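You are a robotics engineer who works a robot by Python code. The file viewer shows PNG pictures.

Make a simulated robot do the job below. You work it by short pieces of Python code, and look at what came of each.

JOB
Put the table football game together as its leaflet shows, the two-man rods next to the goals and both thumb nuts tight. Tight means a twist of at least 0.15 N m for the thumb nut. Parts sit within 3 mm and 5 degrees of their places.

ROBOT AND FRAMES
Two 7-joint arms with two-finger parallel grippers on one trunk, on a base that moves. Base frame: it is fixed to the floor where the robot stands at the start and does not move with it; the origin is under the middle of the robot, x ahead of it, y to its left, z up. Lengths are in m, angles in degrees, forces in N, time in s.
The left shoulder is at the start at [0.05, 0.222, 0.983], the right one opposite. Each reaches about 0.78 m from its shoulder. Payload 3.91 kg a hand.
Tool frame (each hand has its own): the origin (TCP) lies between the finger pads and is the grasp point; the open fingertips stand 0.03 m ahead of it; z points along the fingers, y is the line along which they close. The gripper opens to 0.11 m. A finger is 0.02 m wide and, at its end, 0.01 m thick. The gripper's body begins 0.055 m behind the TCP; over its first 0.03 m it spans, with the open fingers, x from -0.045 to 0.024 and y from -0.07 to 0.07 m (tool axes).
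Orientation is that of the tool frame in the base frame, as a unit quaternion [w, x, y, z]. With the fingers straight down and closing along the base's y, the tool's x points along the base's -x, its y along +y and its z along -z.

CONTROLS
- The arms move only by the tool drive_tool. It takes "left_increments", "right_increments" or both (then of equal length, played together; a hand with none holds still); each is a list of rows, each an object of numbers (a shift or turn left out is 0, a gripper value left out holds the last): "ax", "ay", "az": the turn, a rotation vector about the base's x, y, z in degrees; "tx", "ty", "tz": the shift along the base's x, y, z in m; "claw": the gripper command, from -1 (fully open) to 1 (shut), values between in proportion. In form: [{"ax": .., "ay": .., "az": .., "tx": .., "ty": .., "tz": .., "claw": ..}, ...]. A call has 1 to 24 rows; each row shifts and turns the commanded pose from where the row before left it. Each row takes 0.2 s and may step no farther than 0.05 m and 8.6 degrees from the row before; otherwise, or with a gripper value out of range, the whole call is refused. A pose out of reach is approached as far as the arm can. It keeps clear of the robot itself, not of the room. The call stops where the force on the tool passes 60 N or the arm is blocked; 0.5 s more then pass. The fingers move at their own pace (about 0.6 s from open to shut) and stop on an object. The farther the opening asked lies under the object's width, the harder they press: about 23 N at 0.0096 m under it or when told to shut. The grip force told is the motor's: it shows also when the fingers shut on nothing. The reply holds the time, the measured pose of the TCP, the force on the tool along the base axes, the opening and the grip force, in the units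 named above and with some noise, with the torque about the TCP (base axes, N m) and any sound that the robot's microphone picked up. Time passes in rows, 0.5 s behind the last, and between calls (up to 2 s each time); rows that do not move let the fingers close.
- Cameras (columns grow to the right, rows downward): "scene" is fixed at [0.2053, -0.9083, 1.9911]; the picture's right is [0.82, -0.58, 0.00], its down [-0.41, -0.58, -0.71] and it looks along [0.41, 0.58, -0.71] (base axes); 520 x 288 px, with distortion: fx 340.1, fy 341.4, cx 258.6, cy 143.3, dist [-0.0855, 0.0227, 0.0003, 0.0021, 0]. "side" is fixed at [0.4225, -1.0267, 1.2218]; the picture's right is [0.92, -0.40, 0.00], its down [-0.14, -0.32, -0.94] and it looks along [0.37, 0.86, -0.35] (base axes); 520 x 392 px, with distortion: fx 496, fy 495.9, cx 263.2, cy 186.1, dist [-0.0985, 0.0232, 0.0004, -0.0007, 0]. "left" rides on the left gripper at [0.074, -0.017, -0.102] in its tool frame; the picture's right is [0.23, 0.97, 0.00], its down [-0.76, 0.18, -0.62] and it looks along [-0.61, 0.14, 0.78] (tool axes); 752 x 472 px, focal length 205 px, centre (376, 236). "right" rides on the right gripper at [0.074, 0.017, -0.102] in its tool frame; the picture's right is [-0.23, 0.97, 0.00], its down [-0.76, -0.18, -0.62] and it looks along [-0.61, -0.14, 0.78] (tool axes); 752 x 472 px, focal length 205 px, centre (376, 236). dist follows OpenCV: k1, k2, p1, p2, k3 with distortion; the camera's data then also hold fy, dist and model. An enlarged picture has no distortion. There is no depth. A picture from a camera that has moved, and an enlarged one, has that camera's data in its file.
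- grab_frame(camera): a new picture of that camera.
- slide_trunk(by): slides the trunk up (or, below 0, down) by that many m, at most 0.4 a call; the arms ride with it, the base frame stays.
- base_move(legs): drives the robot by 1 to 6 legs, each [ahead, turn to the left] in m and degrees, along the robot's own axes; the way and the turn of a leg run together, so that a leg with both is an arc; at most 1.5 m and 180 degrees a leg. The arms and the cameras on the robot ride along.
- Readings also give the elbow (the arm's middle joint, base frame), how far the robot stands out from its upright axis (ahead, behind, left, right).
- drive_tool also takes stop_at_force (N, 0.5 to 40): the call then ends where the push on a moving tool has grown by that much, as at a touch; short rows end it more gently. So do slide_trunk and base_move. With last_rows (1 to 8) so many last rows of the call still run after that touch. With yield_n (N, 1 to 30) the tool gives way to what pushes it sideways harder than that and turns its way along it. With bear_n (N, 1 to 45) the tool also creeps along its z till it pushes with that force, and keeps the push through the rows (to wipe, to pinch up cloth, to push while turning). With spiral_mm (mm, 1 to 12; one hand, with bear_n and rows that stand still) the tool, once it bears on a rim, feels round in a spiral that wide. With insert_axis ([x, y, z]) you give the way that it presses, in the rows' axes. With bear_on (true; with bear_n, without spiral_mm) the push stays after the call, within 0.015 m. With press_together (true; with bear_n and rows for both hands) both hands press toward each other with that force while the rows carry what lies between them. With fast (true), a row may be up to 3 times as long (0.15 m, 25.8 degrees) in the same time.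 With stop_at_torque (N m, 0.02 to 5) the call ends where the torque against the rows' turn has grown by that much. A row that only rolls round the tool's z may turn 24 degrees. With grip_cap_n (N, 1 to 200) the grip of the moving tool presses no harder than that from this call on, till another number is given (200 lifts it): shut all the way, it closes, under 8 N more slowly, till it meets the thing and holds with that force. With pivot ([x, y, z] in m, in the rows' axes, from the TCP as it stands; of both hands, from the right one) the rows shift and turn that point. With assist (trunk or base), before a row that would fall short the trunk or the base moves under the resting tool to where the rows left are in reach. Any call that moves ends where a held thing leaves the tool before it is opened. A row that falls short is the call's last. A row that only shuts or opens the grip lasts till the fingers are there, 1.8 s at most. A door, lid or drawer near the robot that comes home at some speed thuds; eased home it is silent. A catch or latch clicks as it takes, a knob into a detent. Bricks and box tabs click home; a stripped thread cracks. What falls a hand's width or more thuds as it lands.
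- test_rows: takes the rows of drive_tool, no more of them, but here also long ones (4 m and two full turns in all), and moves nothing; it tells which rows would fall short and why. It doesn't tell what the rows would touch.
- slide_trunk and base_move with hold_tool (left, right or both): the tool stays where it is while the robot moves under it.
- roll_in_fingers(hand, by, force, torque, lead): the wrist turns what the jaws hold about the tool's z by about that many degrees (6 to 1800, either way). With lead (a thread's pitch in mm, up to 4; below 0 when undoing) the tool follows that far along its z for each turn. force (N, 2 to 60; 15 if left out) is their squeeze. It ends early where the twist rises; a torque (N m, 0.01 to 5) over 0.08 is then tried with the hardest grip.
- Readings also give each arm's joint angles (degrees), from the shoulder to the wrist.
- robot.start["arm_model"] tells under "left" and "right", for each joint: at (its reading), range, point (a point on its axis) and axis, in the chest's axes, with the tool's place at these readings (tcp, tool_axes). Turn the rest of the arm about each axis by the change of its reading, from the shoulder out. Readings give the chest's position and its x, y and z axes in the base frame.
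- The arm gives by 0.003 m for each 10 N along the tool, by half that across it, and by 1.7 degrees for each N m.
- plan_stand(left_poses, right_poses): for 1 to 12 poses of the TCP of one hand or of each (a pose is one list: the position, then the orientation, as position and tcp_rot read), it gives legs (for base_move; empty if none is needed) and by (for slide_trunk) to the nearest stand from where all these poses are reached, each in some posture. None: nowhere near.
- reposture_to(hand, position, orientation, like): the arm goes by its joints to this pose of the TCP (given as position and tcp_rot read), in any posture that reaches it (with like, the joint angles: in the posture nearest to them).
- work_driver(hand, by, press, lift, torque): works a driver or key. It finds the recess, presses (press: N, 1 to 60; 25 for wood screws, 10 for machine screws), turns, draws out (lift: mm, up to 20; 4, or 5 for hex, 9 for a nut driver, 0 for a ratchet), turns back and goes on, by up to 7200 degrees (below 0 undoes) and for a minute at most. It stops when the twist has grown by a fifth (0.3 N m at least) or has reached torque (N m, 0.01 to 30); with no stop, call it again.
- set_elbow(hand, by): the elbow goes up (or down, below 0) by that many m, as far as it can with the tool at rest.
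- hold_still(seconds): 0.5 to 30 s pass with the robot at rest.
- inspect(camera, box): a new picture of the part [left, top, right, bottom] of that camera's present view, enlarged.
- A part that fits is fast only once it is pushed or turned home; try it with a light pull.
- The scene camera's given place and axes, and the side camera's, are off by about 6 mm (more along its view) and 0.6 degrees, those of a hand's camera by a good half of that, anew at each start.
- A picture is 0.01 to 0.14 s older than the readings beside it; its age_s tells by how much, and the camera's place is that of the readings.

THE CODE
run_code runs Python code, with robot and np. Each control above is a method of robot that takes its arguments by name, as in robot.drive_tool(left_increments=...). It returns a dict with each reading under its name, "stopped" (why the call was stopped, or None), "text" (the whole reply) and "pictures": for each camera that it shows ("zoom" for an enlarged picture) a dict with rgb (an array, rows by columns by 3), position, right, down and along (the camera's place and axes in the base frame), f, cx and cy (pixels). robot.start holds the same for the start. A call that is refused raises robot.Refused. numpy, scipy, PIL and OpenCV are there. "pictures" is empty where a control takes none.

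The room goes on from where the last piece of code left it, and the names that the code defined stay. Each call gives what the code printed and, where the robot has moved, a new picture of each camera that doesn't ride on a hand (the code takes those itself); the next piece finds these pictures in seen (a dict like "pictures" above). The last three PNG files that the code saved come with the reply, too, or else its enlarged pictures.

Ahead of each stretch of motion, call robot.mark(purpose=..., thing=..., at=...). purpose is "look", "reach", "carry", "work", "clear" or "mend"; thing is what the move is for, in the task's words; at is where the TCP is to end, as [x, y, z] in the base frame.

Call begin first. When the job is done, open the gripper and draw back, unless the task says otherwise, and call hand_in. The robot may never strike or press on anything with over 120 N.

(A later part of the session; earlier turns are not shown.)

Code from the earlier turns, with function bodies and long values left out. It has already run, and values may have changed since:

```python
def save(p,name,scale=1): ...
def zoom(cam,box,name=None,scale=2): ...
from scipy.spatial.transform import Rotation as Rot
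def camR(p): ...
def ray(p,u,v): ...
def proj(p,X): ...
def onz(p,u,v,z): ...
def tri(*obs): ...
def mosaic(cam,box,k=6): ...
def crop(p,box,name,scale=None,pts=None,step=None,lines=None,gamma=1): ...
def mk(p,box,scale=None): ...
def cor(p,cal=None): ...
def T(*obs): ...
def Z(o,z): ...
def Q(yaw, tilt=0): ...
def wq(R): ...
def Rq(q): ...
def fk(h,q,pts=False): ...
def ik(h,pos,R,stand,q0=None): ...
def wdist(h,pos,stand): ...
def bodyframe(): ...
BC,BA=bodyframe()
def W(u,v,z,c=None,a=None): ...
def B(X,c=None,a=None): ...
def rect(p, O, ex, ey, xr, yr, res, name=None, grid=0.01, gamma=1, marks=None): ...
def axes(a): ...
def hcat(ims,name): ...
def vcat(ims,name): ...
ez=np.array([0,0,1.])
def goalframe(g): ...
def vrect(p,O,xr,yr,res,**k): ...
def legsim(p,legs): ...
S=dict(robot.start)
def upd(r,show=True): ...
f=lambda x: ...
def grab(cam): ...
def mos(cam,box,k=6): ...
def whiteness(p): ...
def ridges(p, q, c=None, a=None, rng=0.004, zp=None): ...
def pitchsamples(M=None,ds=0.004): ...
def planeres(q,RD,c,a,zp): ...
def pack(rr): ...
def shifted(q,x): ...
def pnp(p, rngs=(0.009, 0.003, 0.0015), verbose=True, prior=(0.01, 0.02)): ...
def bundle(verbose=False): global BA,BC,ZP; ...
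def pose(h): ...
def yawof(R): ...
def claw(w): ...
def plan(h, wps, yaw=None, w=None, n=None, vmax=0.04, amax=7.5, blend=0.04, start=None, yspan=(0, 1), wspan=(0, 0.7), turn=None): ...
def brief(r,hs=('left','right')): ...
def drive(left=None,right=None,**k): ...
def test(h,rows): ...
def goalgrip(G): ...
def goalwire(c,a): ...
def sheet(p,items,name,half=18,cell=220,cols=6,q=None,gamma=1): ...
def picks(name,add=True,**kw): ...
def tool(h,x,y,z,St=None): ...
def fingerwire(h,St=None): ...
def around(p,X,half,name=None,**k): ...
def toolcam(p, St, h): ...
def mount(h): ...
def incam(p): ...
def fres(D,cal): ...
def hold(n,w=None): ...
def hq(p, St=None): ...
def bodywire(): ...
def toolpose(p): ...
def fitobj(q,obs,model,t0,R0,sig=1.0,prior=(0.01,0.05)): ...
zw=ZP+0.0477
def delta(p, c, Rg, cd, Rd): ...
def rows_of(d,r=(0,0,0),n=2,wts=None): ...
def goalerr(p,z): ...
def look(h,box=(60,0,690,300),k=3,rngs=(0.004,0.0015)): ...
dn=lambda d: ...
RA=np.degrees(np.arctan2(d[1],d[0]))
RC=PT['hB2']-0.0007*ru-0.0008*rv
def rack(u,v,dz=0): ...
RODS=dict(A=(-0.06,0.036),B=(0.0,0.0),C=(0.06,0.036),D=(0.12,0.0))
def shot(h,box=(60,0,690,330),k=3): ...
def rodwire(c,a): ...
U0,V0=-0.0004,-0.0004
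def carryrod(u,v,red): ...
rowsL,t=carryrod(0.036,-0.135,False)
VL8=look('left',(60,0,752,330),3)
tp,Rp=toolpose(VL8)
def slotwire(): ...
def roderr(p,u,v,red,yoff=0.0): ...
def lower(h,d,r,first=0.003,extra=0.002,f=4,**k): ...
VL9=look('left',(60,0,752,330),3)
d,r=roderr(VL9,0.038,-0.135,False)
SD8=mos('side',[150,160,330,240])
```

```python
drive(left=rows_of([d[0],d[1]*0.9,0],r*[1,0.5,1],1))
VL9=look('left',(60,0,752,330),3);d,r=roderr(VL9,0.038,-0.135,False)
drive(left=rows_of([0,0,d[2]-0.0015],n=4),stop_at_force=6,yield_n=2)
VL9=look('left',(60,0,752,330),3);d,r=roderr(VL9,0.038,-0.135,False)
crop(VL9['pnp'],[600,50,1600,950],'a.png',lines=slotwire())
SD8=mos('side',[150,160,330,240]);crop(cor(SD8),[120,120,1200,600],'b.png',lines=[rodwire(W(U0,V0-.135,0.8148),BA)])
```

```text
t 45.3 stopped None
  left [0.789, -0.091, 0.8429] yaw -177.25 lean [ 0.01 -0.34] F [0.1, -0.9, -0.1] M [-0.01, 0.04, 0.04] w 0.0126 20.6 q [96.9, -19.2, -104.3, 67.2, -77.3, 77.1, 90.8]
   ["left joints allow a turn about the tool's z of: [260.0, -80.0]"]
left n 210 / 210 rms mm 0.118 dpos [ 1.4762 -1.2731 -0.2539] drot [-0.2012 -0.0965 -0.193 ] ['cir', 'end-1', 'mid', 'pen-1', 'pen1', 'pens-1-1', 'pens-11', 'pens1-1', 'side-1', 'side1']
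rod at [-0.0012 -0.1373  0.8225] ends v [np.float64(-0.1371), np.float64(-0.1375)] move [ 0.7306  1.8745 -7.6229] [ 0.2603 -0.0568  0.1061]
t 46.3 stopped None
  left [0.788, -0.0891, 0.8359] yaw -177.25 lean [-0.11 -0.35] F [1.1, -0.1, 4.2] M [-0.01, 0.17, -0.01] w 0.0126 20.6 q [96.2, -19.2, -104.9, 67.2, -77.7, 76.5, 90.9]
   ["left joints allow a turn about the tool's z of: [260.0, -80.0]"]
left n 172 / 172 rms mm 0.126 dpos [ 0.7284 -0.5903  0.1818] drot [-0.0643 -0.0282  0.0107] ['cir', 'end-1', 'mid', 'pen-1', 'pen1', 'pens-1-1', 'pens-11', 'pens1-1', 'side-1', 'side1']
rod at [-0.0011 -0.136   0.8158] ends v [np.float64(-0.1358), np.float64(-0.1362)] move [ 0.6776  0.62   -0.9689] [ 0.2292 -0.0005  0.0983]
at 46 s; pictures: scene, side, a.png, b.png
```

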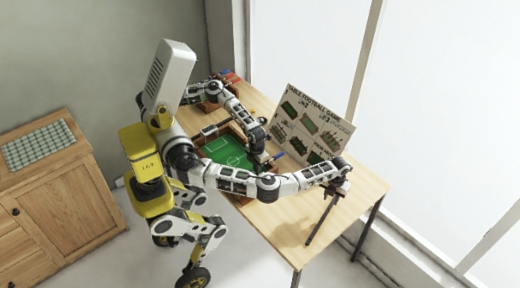

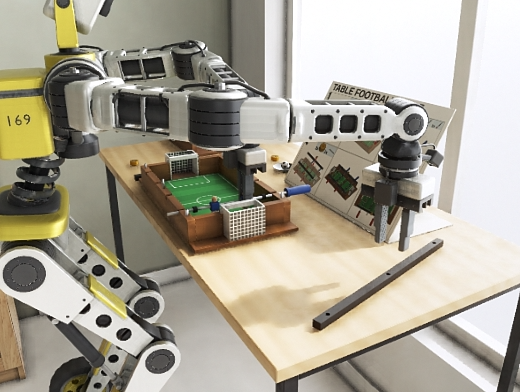

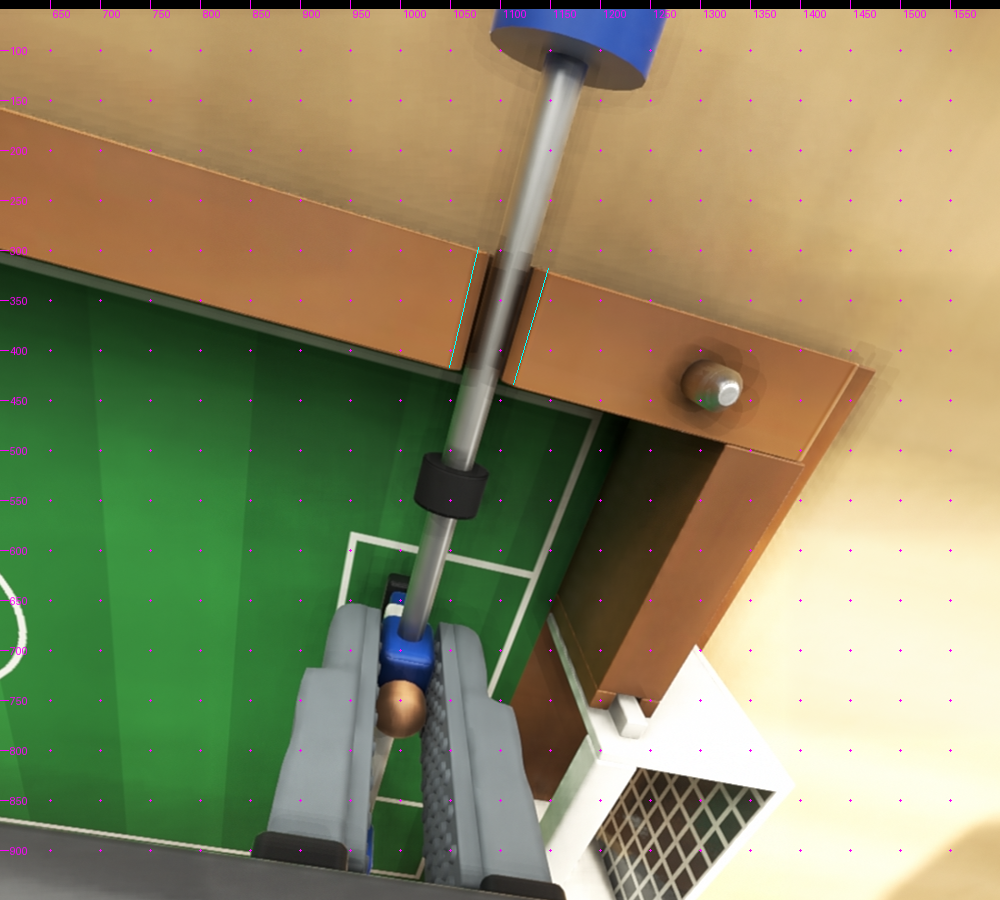

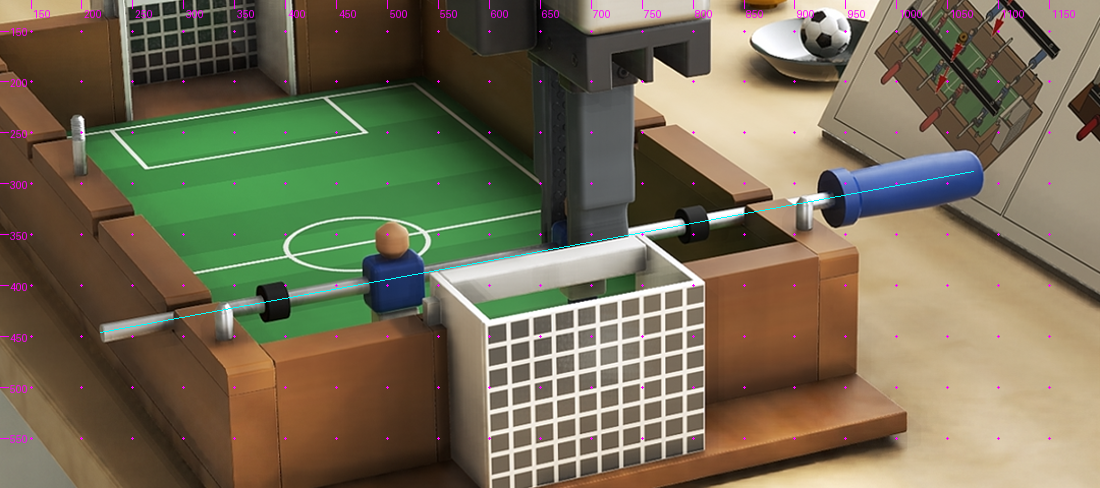

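```python
def torack(key):
    v,u=RODS[key]; p=pose('left')[0]; g=rack(u,v,0.0205)
    y0=yawof(pose('left')[1]); turn=180 if abs(y0)<90 else 0
    rows=plan('left',[[p[0],p[1],0.905],[g[0],g[1],0.905],g],RA+180,turn=turn,blend=[0.025,0.025],yspan=(0.1,0.88),vmax=0.044,amax=8.3)
    return rows,g
rowsL,g=torack('B');test('left',rowsL)
robot.mark(purpose='clear',thing='two-man rod',at=[0.788,-0.089,0.9])
drive(left=[dict(tz=0.001,claw=claw(0.034))]+hold(1))
rowsL,g=torack('B');print(np.cumsum([[r['tx'],r['ty'],r['tz']] for r in rowsL],0)+pose('left')[0])
robot.mark(purpose='reach',thing='three-man rod',at=[float(x) for x in g])
drive(left=rowsL);print(g,B(pose('left')[0],RC,RA))
a=shot('left',(200,0,560,330),2);crop(cor(a),[40,40,760,700],'a.png',lines=[rodwire(rack(0,0),RA)])
```

```text
left 20 every row is in reach
t 46.8 stopped None
  left [0.7895, -0.0887, 0.834] yaw -177.25 lean [-0.1  -0.46] F [0.1, 0.0, 0.9] M [-0.03, 0.01, -0.04] w 0.0345 0.1 q [96.0, -19.1, -105.1, 67.3, -77.8, 76.2, 90.9]
   ["left joints allow a turn about the tool's z of: [260.0, -80.0]"]
[[ 0.7895 -0.0887  0.8426]
 [ 0.7895 -0.0887  0.8684]
 [ 0.7929 -0.0731  0.9039]
 [ 0.8019 -0.0312  0.905 ]
 [ 0.811   0.0108  0.905 ]
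 [ 0.8201  0.0528  0.905 ]
 [ 0.8291  0.0949  0.905 ]
 [ 0.8382  0.1369  0.905 ]
 [ 0.8473  0.1789  0.905 ]
 [ 0.8564  0.2209  0.905 ]
 [ 0.8654  0.2629  0.905 ]
 [ 0.8745  0.305   0.905 ]
 [ 0.8836  0.347   0.905 ]
 [ 0.8927  0.389   0.905 ]
 [ 0.9018  0.431   0.905 ]
 [ 0.9108  0.473   0.905 ]
 [ 0.9199  0.515   0.9042]
 [ 0.9235  0.5318  0.8697]
 [ 0.9235  0.5318  0.8439]
 [ 0.9235  0.5318  0.8353]]
t 51.2 stopped None
  left [0.9217, 0.5321, 0.8333] yaw -175.76 lean [0.22 0.24] F [0.6, 0.1, 0.2] M [0.0, 0.03, 0.03] w 0.0345 0.1 q [100.5, 67.7, -111.9, 80.2, -84.2, 78.5, 19.3]
   ["left joints allow a turn about the tool's z of: [190.0, -150.0]"]
[0.9235 0.5318 0.8353] [-0.0018  0.0004  0.8333]
at 51 s; pictures: scene, side, a.png
```

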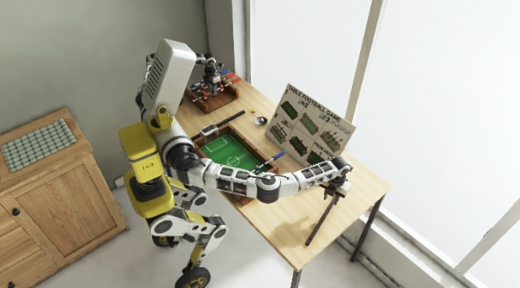

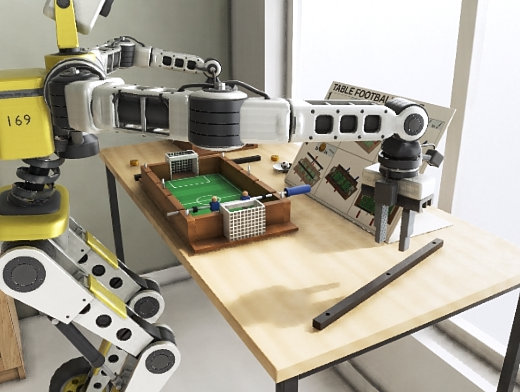

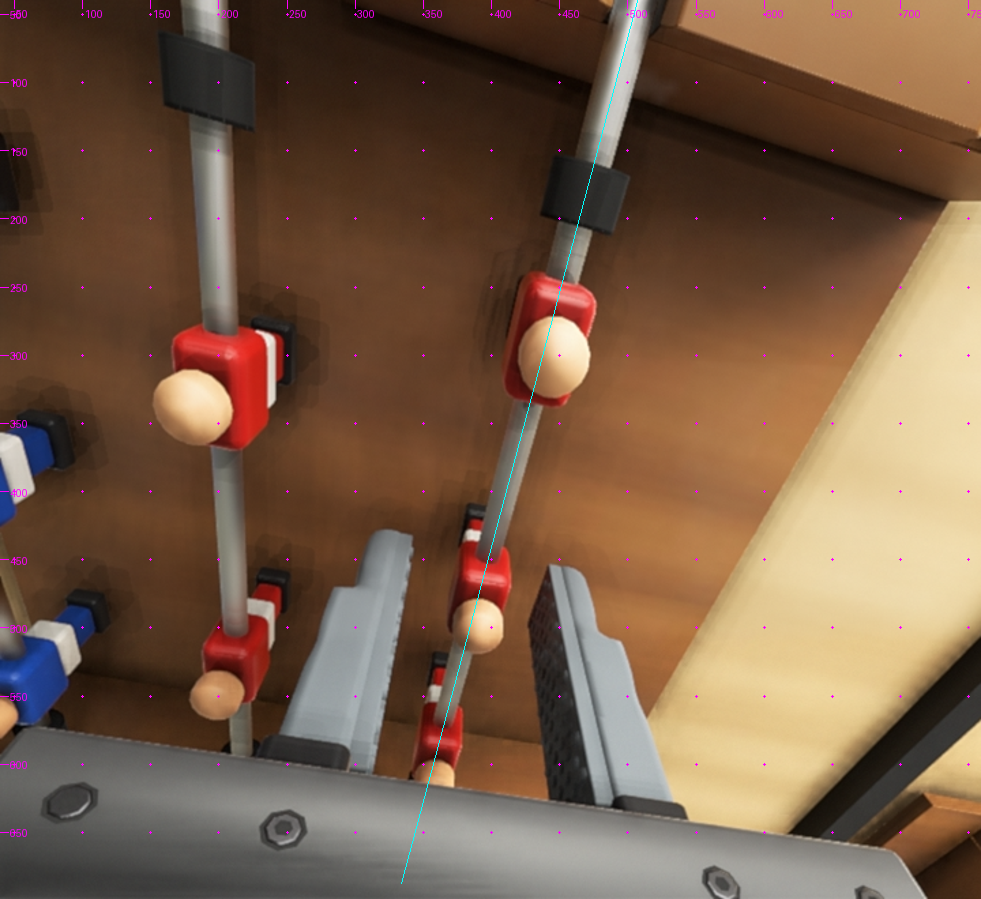

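```python
drive(left=rows_of([0.0005,-0.0007,0.0005],[0,0,0.4],1)+hold(2,0.0),grip_cap_n=7)
gB=B(pose('left')[0],RC,RA);print(gB)
def carryrod(u,v,red,dz=0.0202):
    p=pose('left')[0]; t=W(U0+(-u if red else u),V0+v,0.8148+dz+0.012); up=np.array([p[0],p[1],0.915]); top=np.array([t[0],t[1],0.908])
    if red: rows=plan('left',[up,np.array([0.80,0.36,0.912]),top,t],BA,turn=-180,blend=[0.035,0.12,0.035],yspan=(0.1,0.86),amax=8.3)
    else: rows=plan('left',[up,np.array([t[0]+0.01,0.26,0.915]),top,t],BA+180,blend=[0.035,0.12,0.035],yspan=(0.1,0.8),vmax=0.042)
    return rows,t
def trace(h,rows,pts):
    p,R=pose(h);out=[]
    for r in rows:
        p=p+[r.get('tx',0),r.get('ty',0),r.get('tz',0)];R=Rot.from_rotvec(np.radians([r.get('ax',0),r.get('ay',0),r.get('az',0)]))*R
        out.append(np.r_[p,yawof(R),(p+R.apply(pts)).ravel()])
    return np.array(out)
rowsL,t=carryrod(gB[0],-0.045,True,gB[2]-0.8148);test('left',rowsL);print(trace('left',rowsL,[[0.2,0,0.02],[-0.14,0,0.02]]).round(3))
```

```text
t 53.5 stopped None
  left [0.9229, 0.5312, 0.8356] yaw -175.30 lean [0.22 0.24] F [-0.2, -0.1, 0.1] M [0.02, 0.02, 0.01] w 0.0128 5.6 q [100.5, 67.4, -111.8, 79.9, -84.1, 78.6, 19.9]
   ["left joints allow a turn about the tool's z of: [190.0, -150.0]"]
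[-0.0007 -0.0005  0.8356]
left 16 every row is in reach
[[   0.923    0.531    0.84  -175.3      1.122    0.548    0.821    0.783    0.52     0.82 ]
 [   0.923    0.531    0.854 -175.3      1.122    0.548    0.835    0.783    0.52     0.834]
 [   0.923    0.531    0.877 -175.3      1.122    0.548    0.858    0.783    0.52     0.857]
 [   0.92     0.528    0.9   -175.3      1.12     0.544    0.881    0.781    0.516    0.879]
 [   0.91     0.513    0.913  177.911    1.11     0.506    0.894    0.77     0.518    0.893]
 [   0.897    0.494    0.914  169.83     1.093    0.459    0.895    0.759    0.519    0.894]
 [   0.883    0.476    0.914  161.748    1.073    0.413    0.895    0.75     0.52     0.894]
 [   0.87     0.457    0.914  153.667    1.049    0.368    0.894    0.744    0.519    0.893]
 [   0.856    0.438    0.913  145.585    1.021    0.325    0.894    0.741    0.517    0.893]
 [   0.844    0.418    0.913  137.504    0.991    0.283    0.894    0.741    0.513    0.893]
 [   0.832    0.398    0.913  129.422    0.959    0.244    0.893    0.743    0.506    0.892]
 [   0.822    0.378    0.912  121.341    0.926    0.207    0.893    0.749    0.497    0.892]
 [   0.813    0.356    0.912  113.259    0.892    0.172    0.893    0.758    0.485    0.892]
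 [   0.805    0.335    0.912  105.177    0.857    0.141    0.892    0.768    0.47     0.891]
 [   0.798    0.312    0.912   97.096    0.823    0.114    0.892    0.781    0.451    0.891]
 [   0.792    0.29     0.911   89.014    0.789    0.09     0.892    0.795    0.43     0.891]
 [   0.787    0.267    0.911   80.933    0.756    0.07     0.891    0.809    0.406    0.891]
 [   0.783    0.245    0.911   72.851    0.724    0.053    0.891    0.825    0.378    0.89 ]
 [   0.78     0.222    0.91    64.77     0.695    0.041    0.891    0.84     0.348    0.89 ]
 [   0.777    0.199    0.91    56.688    0.667    0.032    0.89     0.853    0.316    0.89 ]
 [   0.773    0.176    0.91    48.607    0.641    0.026    0.89     0.866    0.281    0.89 ]
 [   0.77     0.153    0.91    40.525    0.618    0.023    0.89     0.876    0.244    0.89 ]
 [   0.767    0.13     0.909   32.443    0.598    0.023    0.89     0.885    0.205    0.889]
 [   0.763    0.107    0.909   24.362    0.581    0.025    0.889    0.891    0.165    0.889]
 [   0.76     0.084    0.909   16.28     0.568    0.028    0.889    0.894    0.123    0.889]
 [   0.757    0.061    0.909    8.199    0.559    0.033    0.889    0.895    0.081    0.889]
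 [   0.753    0.038    0.908    2.897    0.554    0.028    0.888    0.893    0.045    0.888]
 [   0.75     0.016    0.905    2.897    0.55     0.006    0.885    0.89     0.023    0.885]
 [   0.748    0.001    0.889    2.897    0.548   -0.01     0.869    0.888    0.008    0.869]
 [   0.748   -0.001    0.866    2.897    0.548   -0.011    0.846    0.887    0.006    0.846]
 [   0.748   -0.001    0.852    2.897    0.548   -0.011    0.832    0.887    0.006    0.832]
 [   0.748   -0.001    0.848    2.897    0.548   -0.011    0.828    0.887    0.006    0.828]]
at 54 s; pictures: scene, side
```

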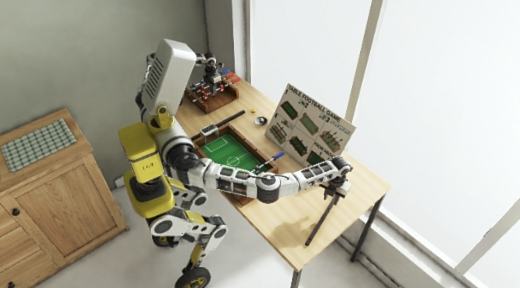

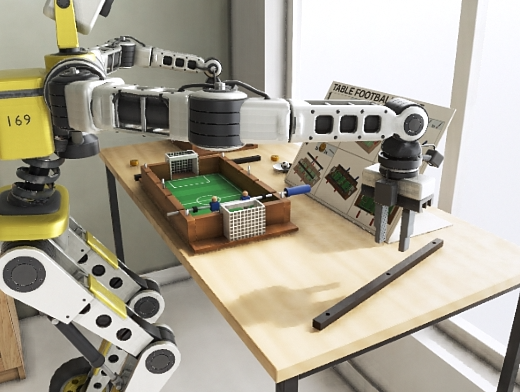

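```python
def carryrod(u,v,red,dz=0.0202):
    p=pose('left')[0]; t=W(U0+(-u if red else u),V0+v,0.8148+dz+0.012); up=np.array([p[0],p[1],0.915]); top=np.array([t[0],t[1],0.910])
    if red: rows=plan('left',[up,np.array([0.80,0.38,0.914]),top,t],BA,turn=-180,blend=[0.03,0.12,0.03],yspan=(0.12,0.85),n=23)
    else: rows=plan('left',[up,np.array([t[0]+0.01,0.28,0.915]),top,t],BA+180,blend=[0.03,0.12,0.03],yspan=(0.1,0.8),vmax=0.042)
    return rows,t
rowsL,t=carryrod(gB[0],-0.045,True,gB[2]-0.8148);print(max(abs(x['az']) for x in rowsL))
robot.mark(purpose='carry',thing='three-man rod',at=[float(t[0]),float(t[1]),0.836])
drive(left=hold(1)+rowsL,grip_cap_n=23,fast=True);print(t)
def roderr(p,u,v,red,dz=0.0202):
    t,R=toolpose(p); c=t+R.apply([-u,0,dz]); Rd=Q(BA+(0 if red else 180))
    d,r=delta(p,c,R,W(U0,V0+v,0.8148),Rd); print('rod at',B(c),'ends v',[round(B(c+R.apply([x,0,0]))[1],4) for x in(-.108,.108)],'move',d*1000,r); return d,r
def rodpics(p,u,dz):
    tp,Rp=toolpose(p); L=[[tp+Rp.apply([x-u,0,dz]) for x in(-.14,.202)]]
    crop(p['pnp'],[400,50,1800,1050],'a.png',lines=slotwire()+[[tp+Rp.apply([x,0,dz]) for x in(-.17,.11)]])
    s=mos('side',[110,130,330,240]);crop(cor(s),[120,120,1440,780],'b.png',lines=L)
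VL8=look('left',(0,0,752,330),3);d,r=roderr(VL8,gB[0],-0.045,True,gB[2]-0.8148);rodpics(VL8,gB[0],gB[2]-0.8148)
```

```text
12.089585552467012
t 58.6 stopped None
  left [0.7472, -0.0048, 0.8488] yaw 3.21 lean [-0.    0.11] F [-0.2, 0.0, -0.6] M [0.01, -0.06, -0.02] w 0.0125 20.6 q [96.4, -2.2, -100.5, 97.4, -84.9, 78.7, -74.5]
   ["left joints allow a turn about the tool's z of: [90.0, -250.0]"]
[ 0.7476 -0.001   0.8476]
left n 352 / 352 rms mm 0.112 dpos [ 1.8026 -0.2712 -0.6554] drot [ 0.0002 -0.0818 -0.0141] ['cir', 'end-1', 'end1', 'mid', 'pen-1', 'pen1', 'pens-1-1', 'pens-11', 'pens1-1', 'pens11', 'side-1', 'side1']
rod at [-0.0016 -0.0487  0.8269] ends v [np.float64(-0.0483), np.float64(-0.0492)] move [  1.0059   3.4254 -12.1321] [-0.116  -0.0331 -0.2513]
at 59 s; pictures: scene, side, a.png, b.png
```

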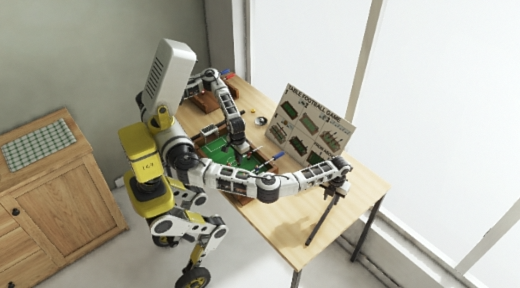

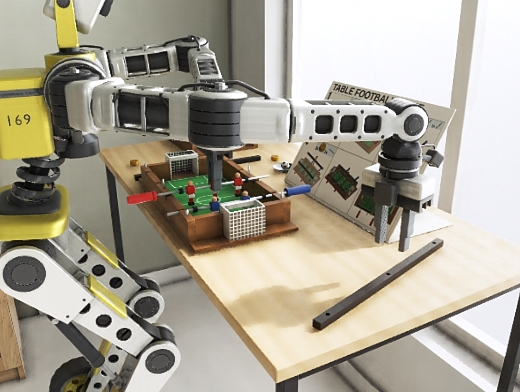

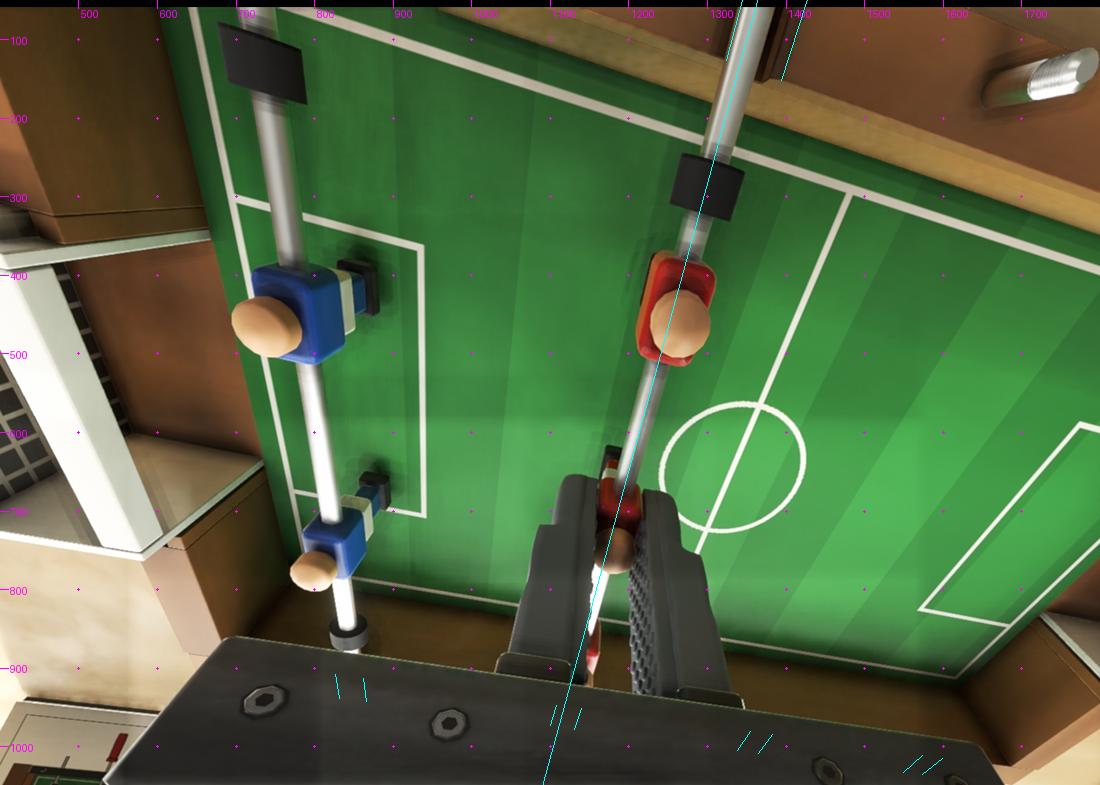

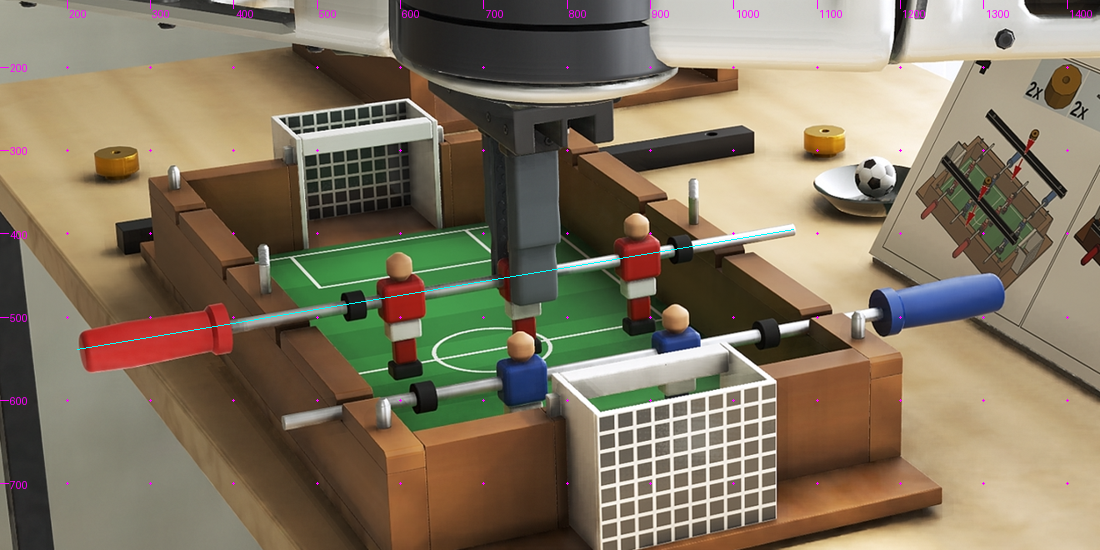

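```python
st=mos('left',[500,0,625,78],6);st['S']=dict(S)
q=dict(VL8['pnp']);q.update(rgb=st['rgb'],f=st['f'],cx=st['cx'],cy=st['cy'])
O=W(U0-.108,V0,zw);dd=O-q['position'];e=np.array([dd[1],-dd[0],0]);e/=np.linalg.norm(e)
rect(q,O-0.0025*np.cross(ez,e),e,ez,(-.008,.008),(-.003,.028),.00004,'c.png',grid=.002)
def seat(h,d,r,first=0.002,extra=0.0015,f=6,y=2):
    goal=pose(h)[0]+d
    drive(**{h:rows_of([d[0],d[1],-first],r,2)})
    e=goal-pose(h)[0]; print('left over',e*1000)
    k=0.7 if np.hypot(*e[:2])>0.0008 else 0
    n=int(np.ceil((extra-e[2])/0.003))
    rows=(rows_of([e[0]*k,e[1]*k,-0.0005],n=1) if k else [])
    if rows: drive(**{h:rows})
    e=goal-pose(h)[0]
    return drive(**{h:rows_of([0,0,e[2]-extra],n=n)},stop_at_force=f,yield_n=y)
seat('left',d,r)
VL9=look('left',(0,0,752,330),3);d,r=roderr(VL9,gB[0],-0.045,True,gB[2]-0.8148);rodpics(VL9,gB[0],gB[2]-0.8148)
```

```text
t 59.3 stopped None
  left [0.7482, 0.0002, 0.8467] yaw 3.21 lean [0.11 0.12] F [-0.2, -0.4, -1.3] M [0.01, -0.07, -0.03] w 0.0125 20.6 q [96.3, -1.3, -100.8, 98.1, -85.3, 78.5, -74.7]
   ["left joints allow a turn about the tool's z of: [90.0, -250.0]"]
left over [  0.0059  -1.5746 -10.0321]
t 59.8 stopped None
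  left [0.7493, 0.0004, 0.8462] yaw 3.21 lean [0.11 0.12] F [0.3, -0.3, -0.8] M [0.0, -0.07, -0.02] w 0.0125 21.3 q [96.2, -1.3, -100.8, 97.8, -85.3, 78.5, -74.9]
   ["left joints allow a turn about the tool's z of: [90.0, -250.0]"]
t 61.2 stopped None
  left [0.7491, -0.0006, 0.8355] yaw 3.09 lean [-0.34 -0.12] F [0.3, 0.0, 3.0] M [0.0, 0.26, 0.02] w 0.0125 21.3 q [95.1, -1.4, -101.7, 97.6, -86.2, 77.5, -75.1]
   ["left joints allow a turn about the tool's z of: [90.0, -250.0]"]
left n 341 / 341 rms mm 0.113 dpos [ 0.207  -1.2533  0.1906] drot [-0.1484  0.1527 -0.0899] ['cir', 'end-1', 'end1', 'mid', 'pen-1', 'pen1', 'pens-1-1', 'pens-11', 'pens1-1', 'pens11', 'side-1', 'side1']
rod at [ 0.0009 -0.0448  0.8149] ends v [np.float64(-0.0445), np.float64(-0.0452)] move [-1.3917 -0.6522 -0.092 ] [ 0.0822 -0.3719 -0.1935]
at 61 s; pictures: scene, side, c.png, a.png, b.png
```

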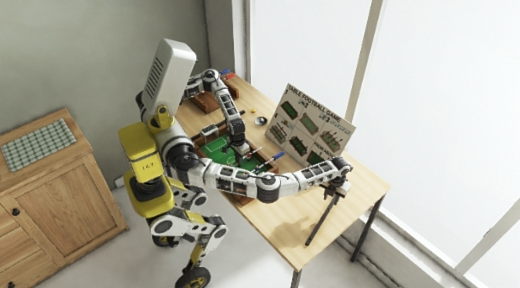

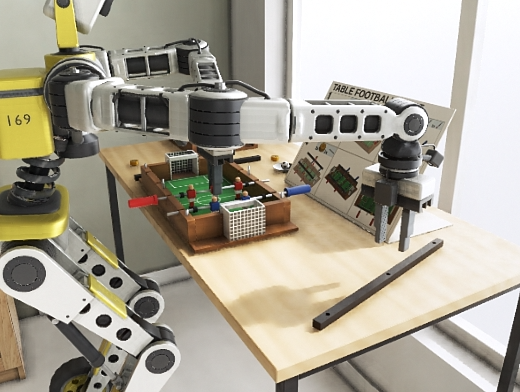

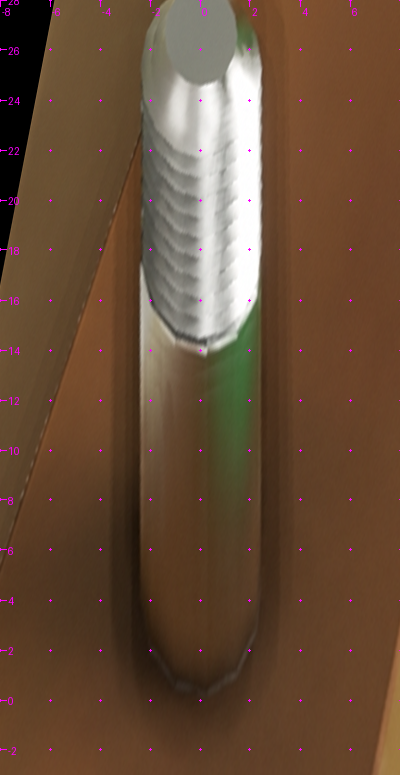

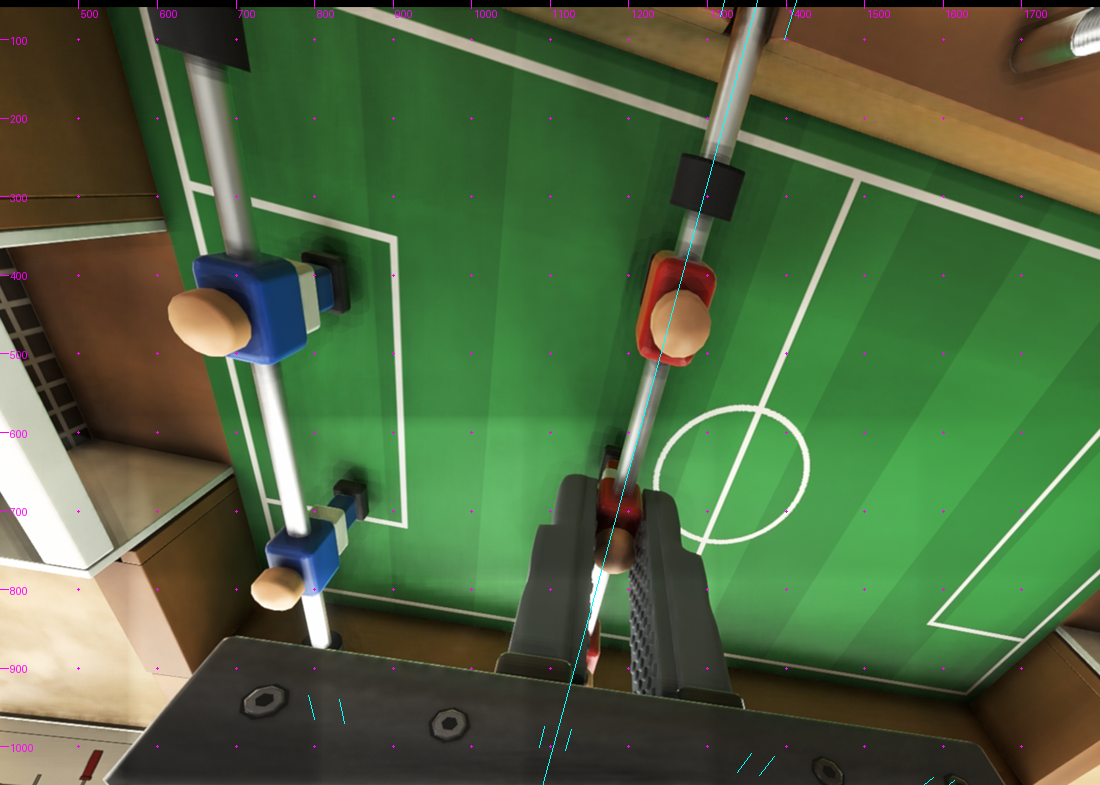

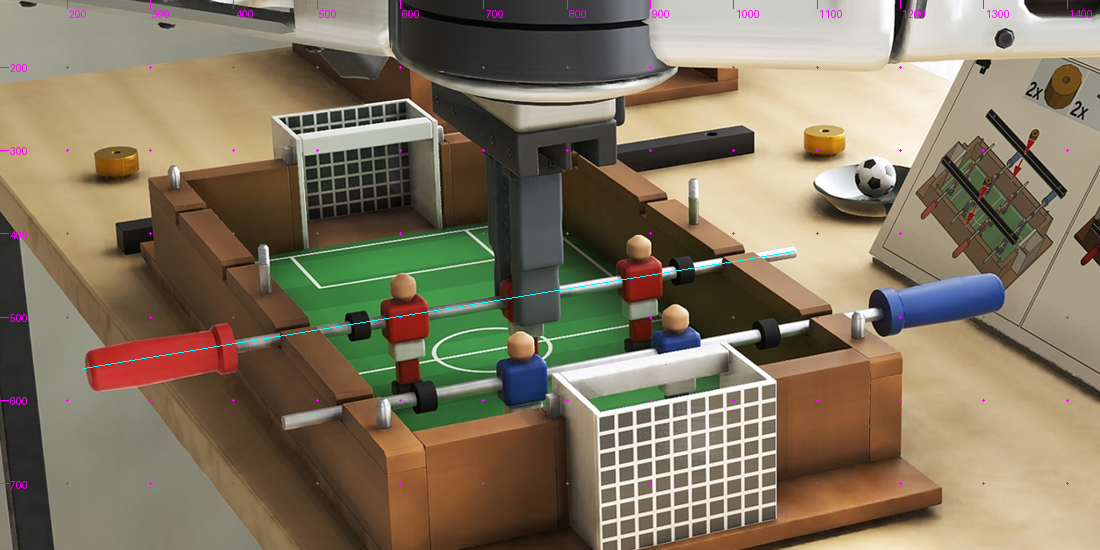

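```python
robot.mark(purpose='clear',thing='three-man rod',at=[0.749,0.0,0.9])
drive(left=[dict(tz=0.001,claw=claw(0.034))]+hold(1))
def torack(key):
    v,u=RODS[key]; p=pose('left')[0]; g=rack(u,v-0.0004,0.0205)
    y0=yawof(pose('left')[1]); turn=180 if abs(y0)<90 else 0
    k=dict(n=24) if turn else dict(vmax=0.044)
    rows=plan('left',[[p[0],p[1],0.905],[g[0],g[1],0.905],g],RA+180,turn=turn,blend=[0.02,0.02],yspan=(0.1,0.86),**k)
    return rows,g,bool(turn)
rowsL,g,fs=torack('D');test('left',rowsL)
robot.mark(purpose='reach',thing='three-man rod',at=[float(x) for x in g])
drive(left=rowsL,**({'fast':True} if fs else {}));print(g,B(pose('left')[0],RC,RA))
a=shot('left',(200,0,560,330),2);crop(cor(a),[40,40,760,700],'a.png',lines=[rodwire(rack(0,0.12),RA)])
```

```text
t 61.8 stopped None
  left [0.7489, 0.0003, 0.8357] yaw 3.09 lean [-0.12  0.11] F [0.0, -0.5, 0.6] M [0.04, 0.02, -0.03] w 0.0344 0.0 q [95.1, -1.6, -101.8, 97.6, -86.3, 77.6, -74.9]
   ["left joints allow a turn about the tool's z of: [90.0, -250.0]"]
left 24 every row is in reach
t 67.0 stopped None
  left [0.913, 0.6518, 0.8328] yaw -175.64 lean [-0.24  0.33] F [-0.6, -0.1, 0.5] M [0.02, 0.01, 0.01] w 0.0344 0.0 q [95.2, 69.6, -107.4, 58.4, -82.2, 80.5, -3.8]
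   ["left joints allow a turn about the tool's z of: [160.0, -170.0]"]
[0.9137 0.651  0.8353] [-0.0006  0.1205  0.8328]
at 67 s; pictures: scene, side, a.png
```

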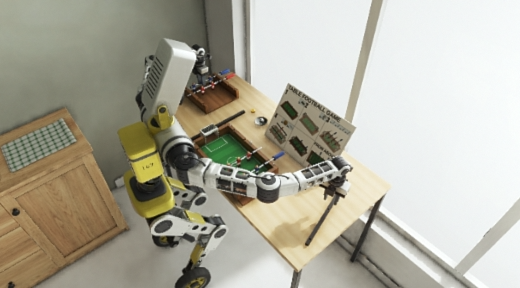

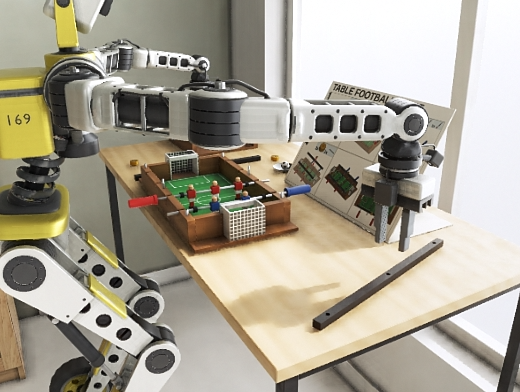

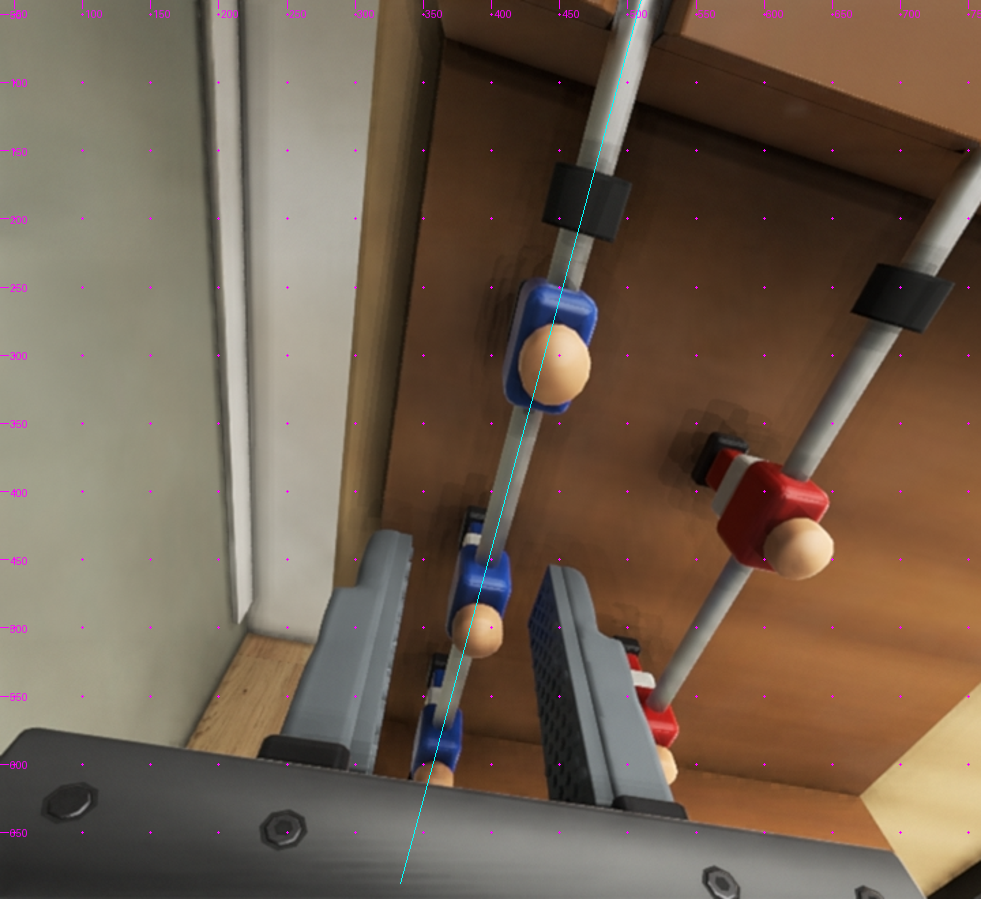

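```python
drive(left=rows_of([0.0003,-0.0007,0.0005],[0,0,0.3],1)+hold(2,0.0),grip_cap_n=7)
gB=B(pose('left')[0],RC,RA);print(gB)
assert 0.011<S['left_gripper_width']<0.0145
rowsL,t=carryrod(gB[0],0.045,False,gB[2]-0.8148);test('left',rowsL);print(len(rowsL))
robot.mark(purpose='carry',thing='three-man rod',at=[float(t[0]),float(t[1]),0.836])
drive(left=hold(1)+rowsL,grip_cap_n=23);print(t)
VL8=look('left',(0,0,752,330),3);d,r=roderr(VL8,gB[0],0.045,False,gB[2]-0.8148);rodpics(VL8,gB[0],gB[2]-0.8148)
```

```text
t 69.3 stopped None
  left [0.9141, 0.6501, 0.8346] yaw -175.30 lean [-0.13  0.45] F [-0.3, 1.0, -0.6] M [0.01, 0.0, -0.03] w 0.0129 7.4 q [98.4, 69.3, -112.0, 58.7, -80.4, 79.7, -3.5]
   ["left joints allow a turn about the tool's z of: [170.0, -170.0]"]
[0.0003 0.1187 0.8346]
left 20 every row is in reach
20
t 73.9 stopped None
  left [0.7431, 0.0887, 0.8456] yaw -177.25 lean [ 0.   -0.11] F [-0.3, -0.6, -0.5] M [0.0, 0.04, 0.02] w 0.0126 21.5 q [102.3, 14.4, -106.3, 116.1, -84.7, 72.8, 105.8]
   ["left joints allow a turn about the tool's z of: [270.0, -120.0]"]
[0.7427 0.0889 0.8466]
left n 343 / 343 rms mm 0.118 dpos [ 2.0338 -1.0357  1.1464] drot [-0.0198  0.1017  0.0426] ['cir', 'end-1', 'end1', 'mid', 'pen-1', 'pen1', 'pens-1-1', 'pens-11', 'pens1-1', 'pens11', 'side-1', 'side1']
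rod at [-0.0006  0.0439  0.8264] ends v [np.float64(0.044), np.float64(0.0437)] move [  0.1458   0.7033 -11.6099] [ 0.1537 -0.0072  0.0894]
at 74 s; pictures: scene, side, a.png, b.png
```

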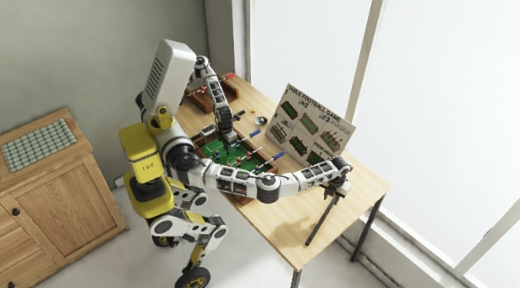

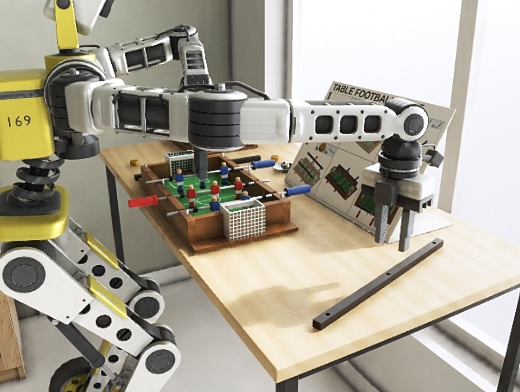

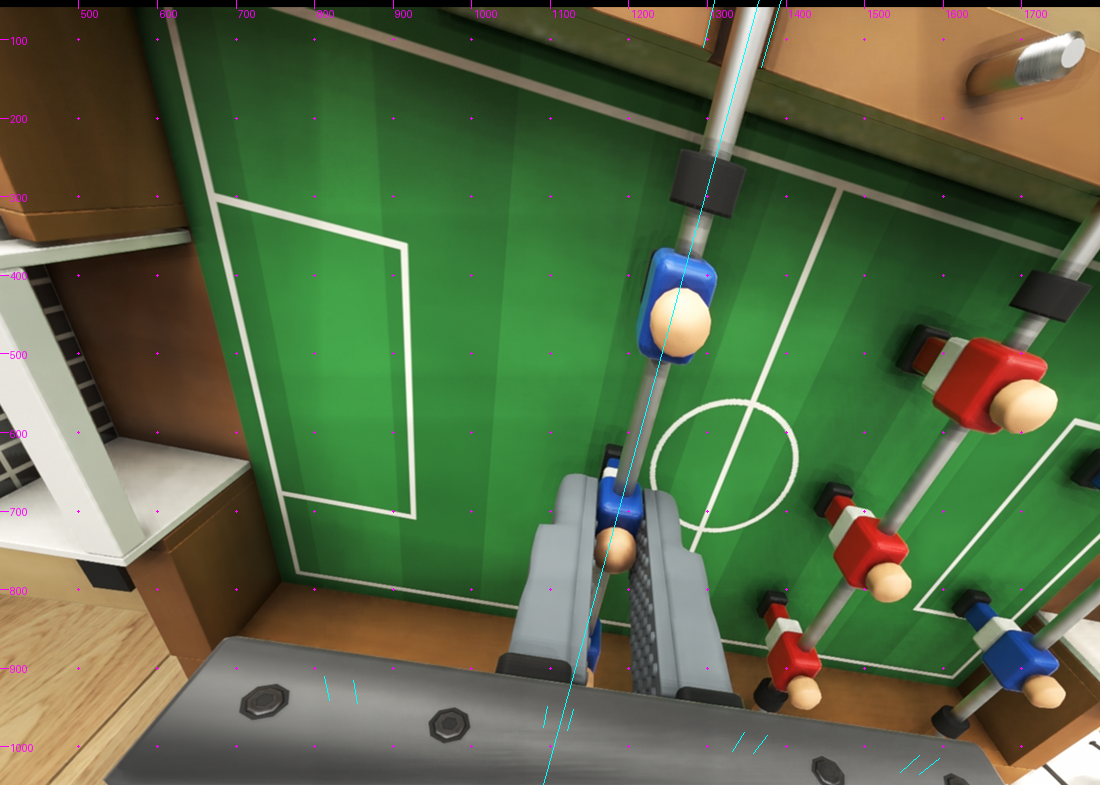

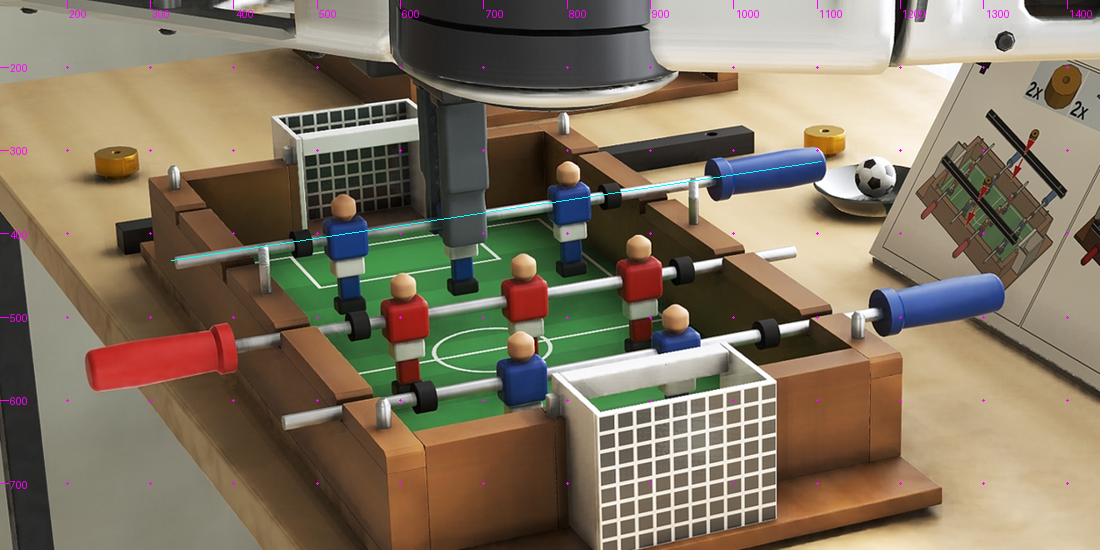

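```python
drive(left=rows_of([-0.0008,0.0005,-0.002],r,1))
drive(left=rows_of([0,0,0.8346+0.0003-pose('left')[0][2]-0.0015],n=4),stop_at_force=6,yield_n=2)
VL9=look('left',(0,0,752,330),3);d,r=roderr(VL9,gB[0],0.045,False,gB[2]-0.8148);rodpics(VL9,gB[0],gB[2]-0.8148)
```

```text
t 74.4 stopped None
  left [0.7425, 0.0899, 0.8453] yaw -177.37 lean [-0.11 -0.35] F [0.3, 0.4, -0.3] M [-0.05, 0.03, 0.04] w 0.0126 21.4 q [102.3, 14.6, -106.5, 116.4, -84.9, 72.7, 105.9]
   ["left joints allow a turn about the tool's z of: [270.0, -120.0]"]
t 75.9 stopped stopped in row 4 (left hand): the force on the tool changed by as much as was asked; the commanded pose now lies on the row's line, as far along as the tool got
  left [0.7425, 0.089, 0.8346] yaw -177.25 lean [ 0.01 -0.23] F [0.8, 0.2, 0.5] M [-0.01, 0.06, 0.01] w 0.0126 21.8 q [101.2, 14.3, -107.5, 116.1, -86.4, 72.0, 106.3]
   ["left joints allow a turn about the tool's z of: [270.0, -110.0]", "stopped in row 4 (left hand): the force on the tool changed by as much as was asked; the commanded pose now lies on the row's line, as far along as the tool got"]
left n 344 / 345 rms mm 0.12 dpos [0.2738 0.0431 0.7736] drot [-0.0963  0.0445 -0.0599] ['cir', 'end-1', 'end1', 'mid', 'pen-1', 'pen1', 'pens-1-1', 'pens-11', 'pens1-1', 'pens11', 'side-1', 'side1']
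rod at [-0.0008  0.045   0.8156] ends v [np.float64(0.0451), np.float64(0.0449)] move [ 0.4198 -0.4501 -0.7631] [0.1359 0.0381 0.0533]
at 76 s; pictures: scene, side, a.png, b.png
```

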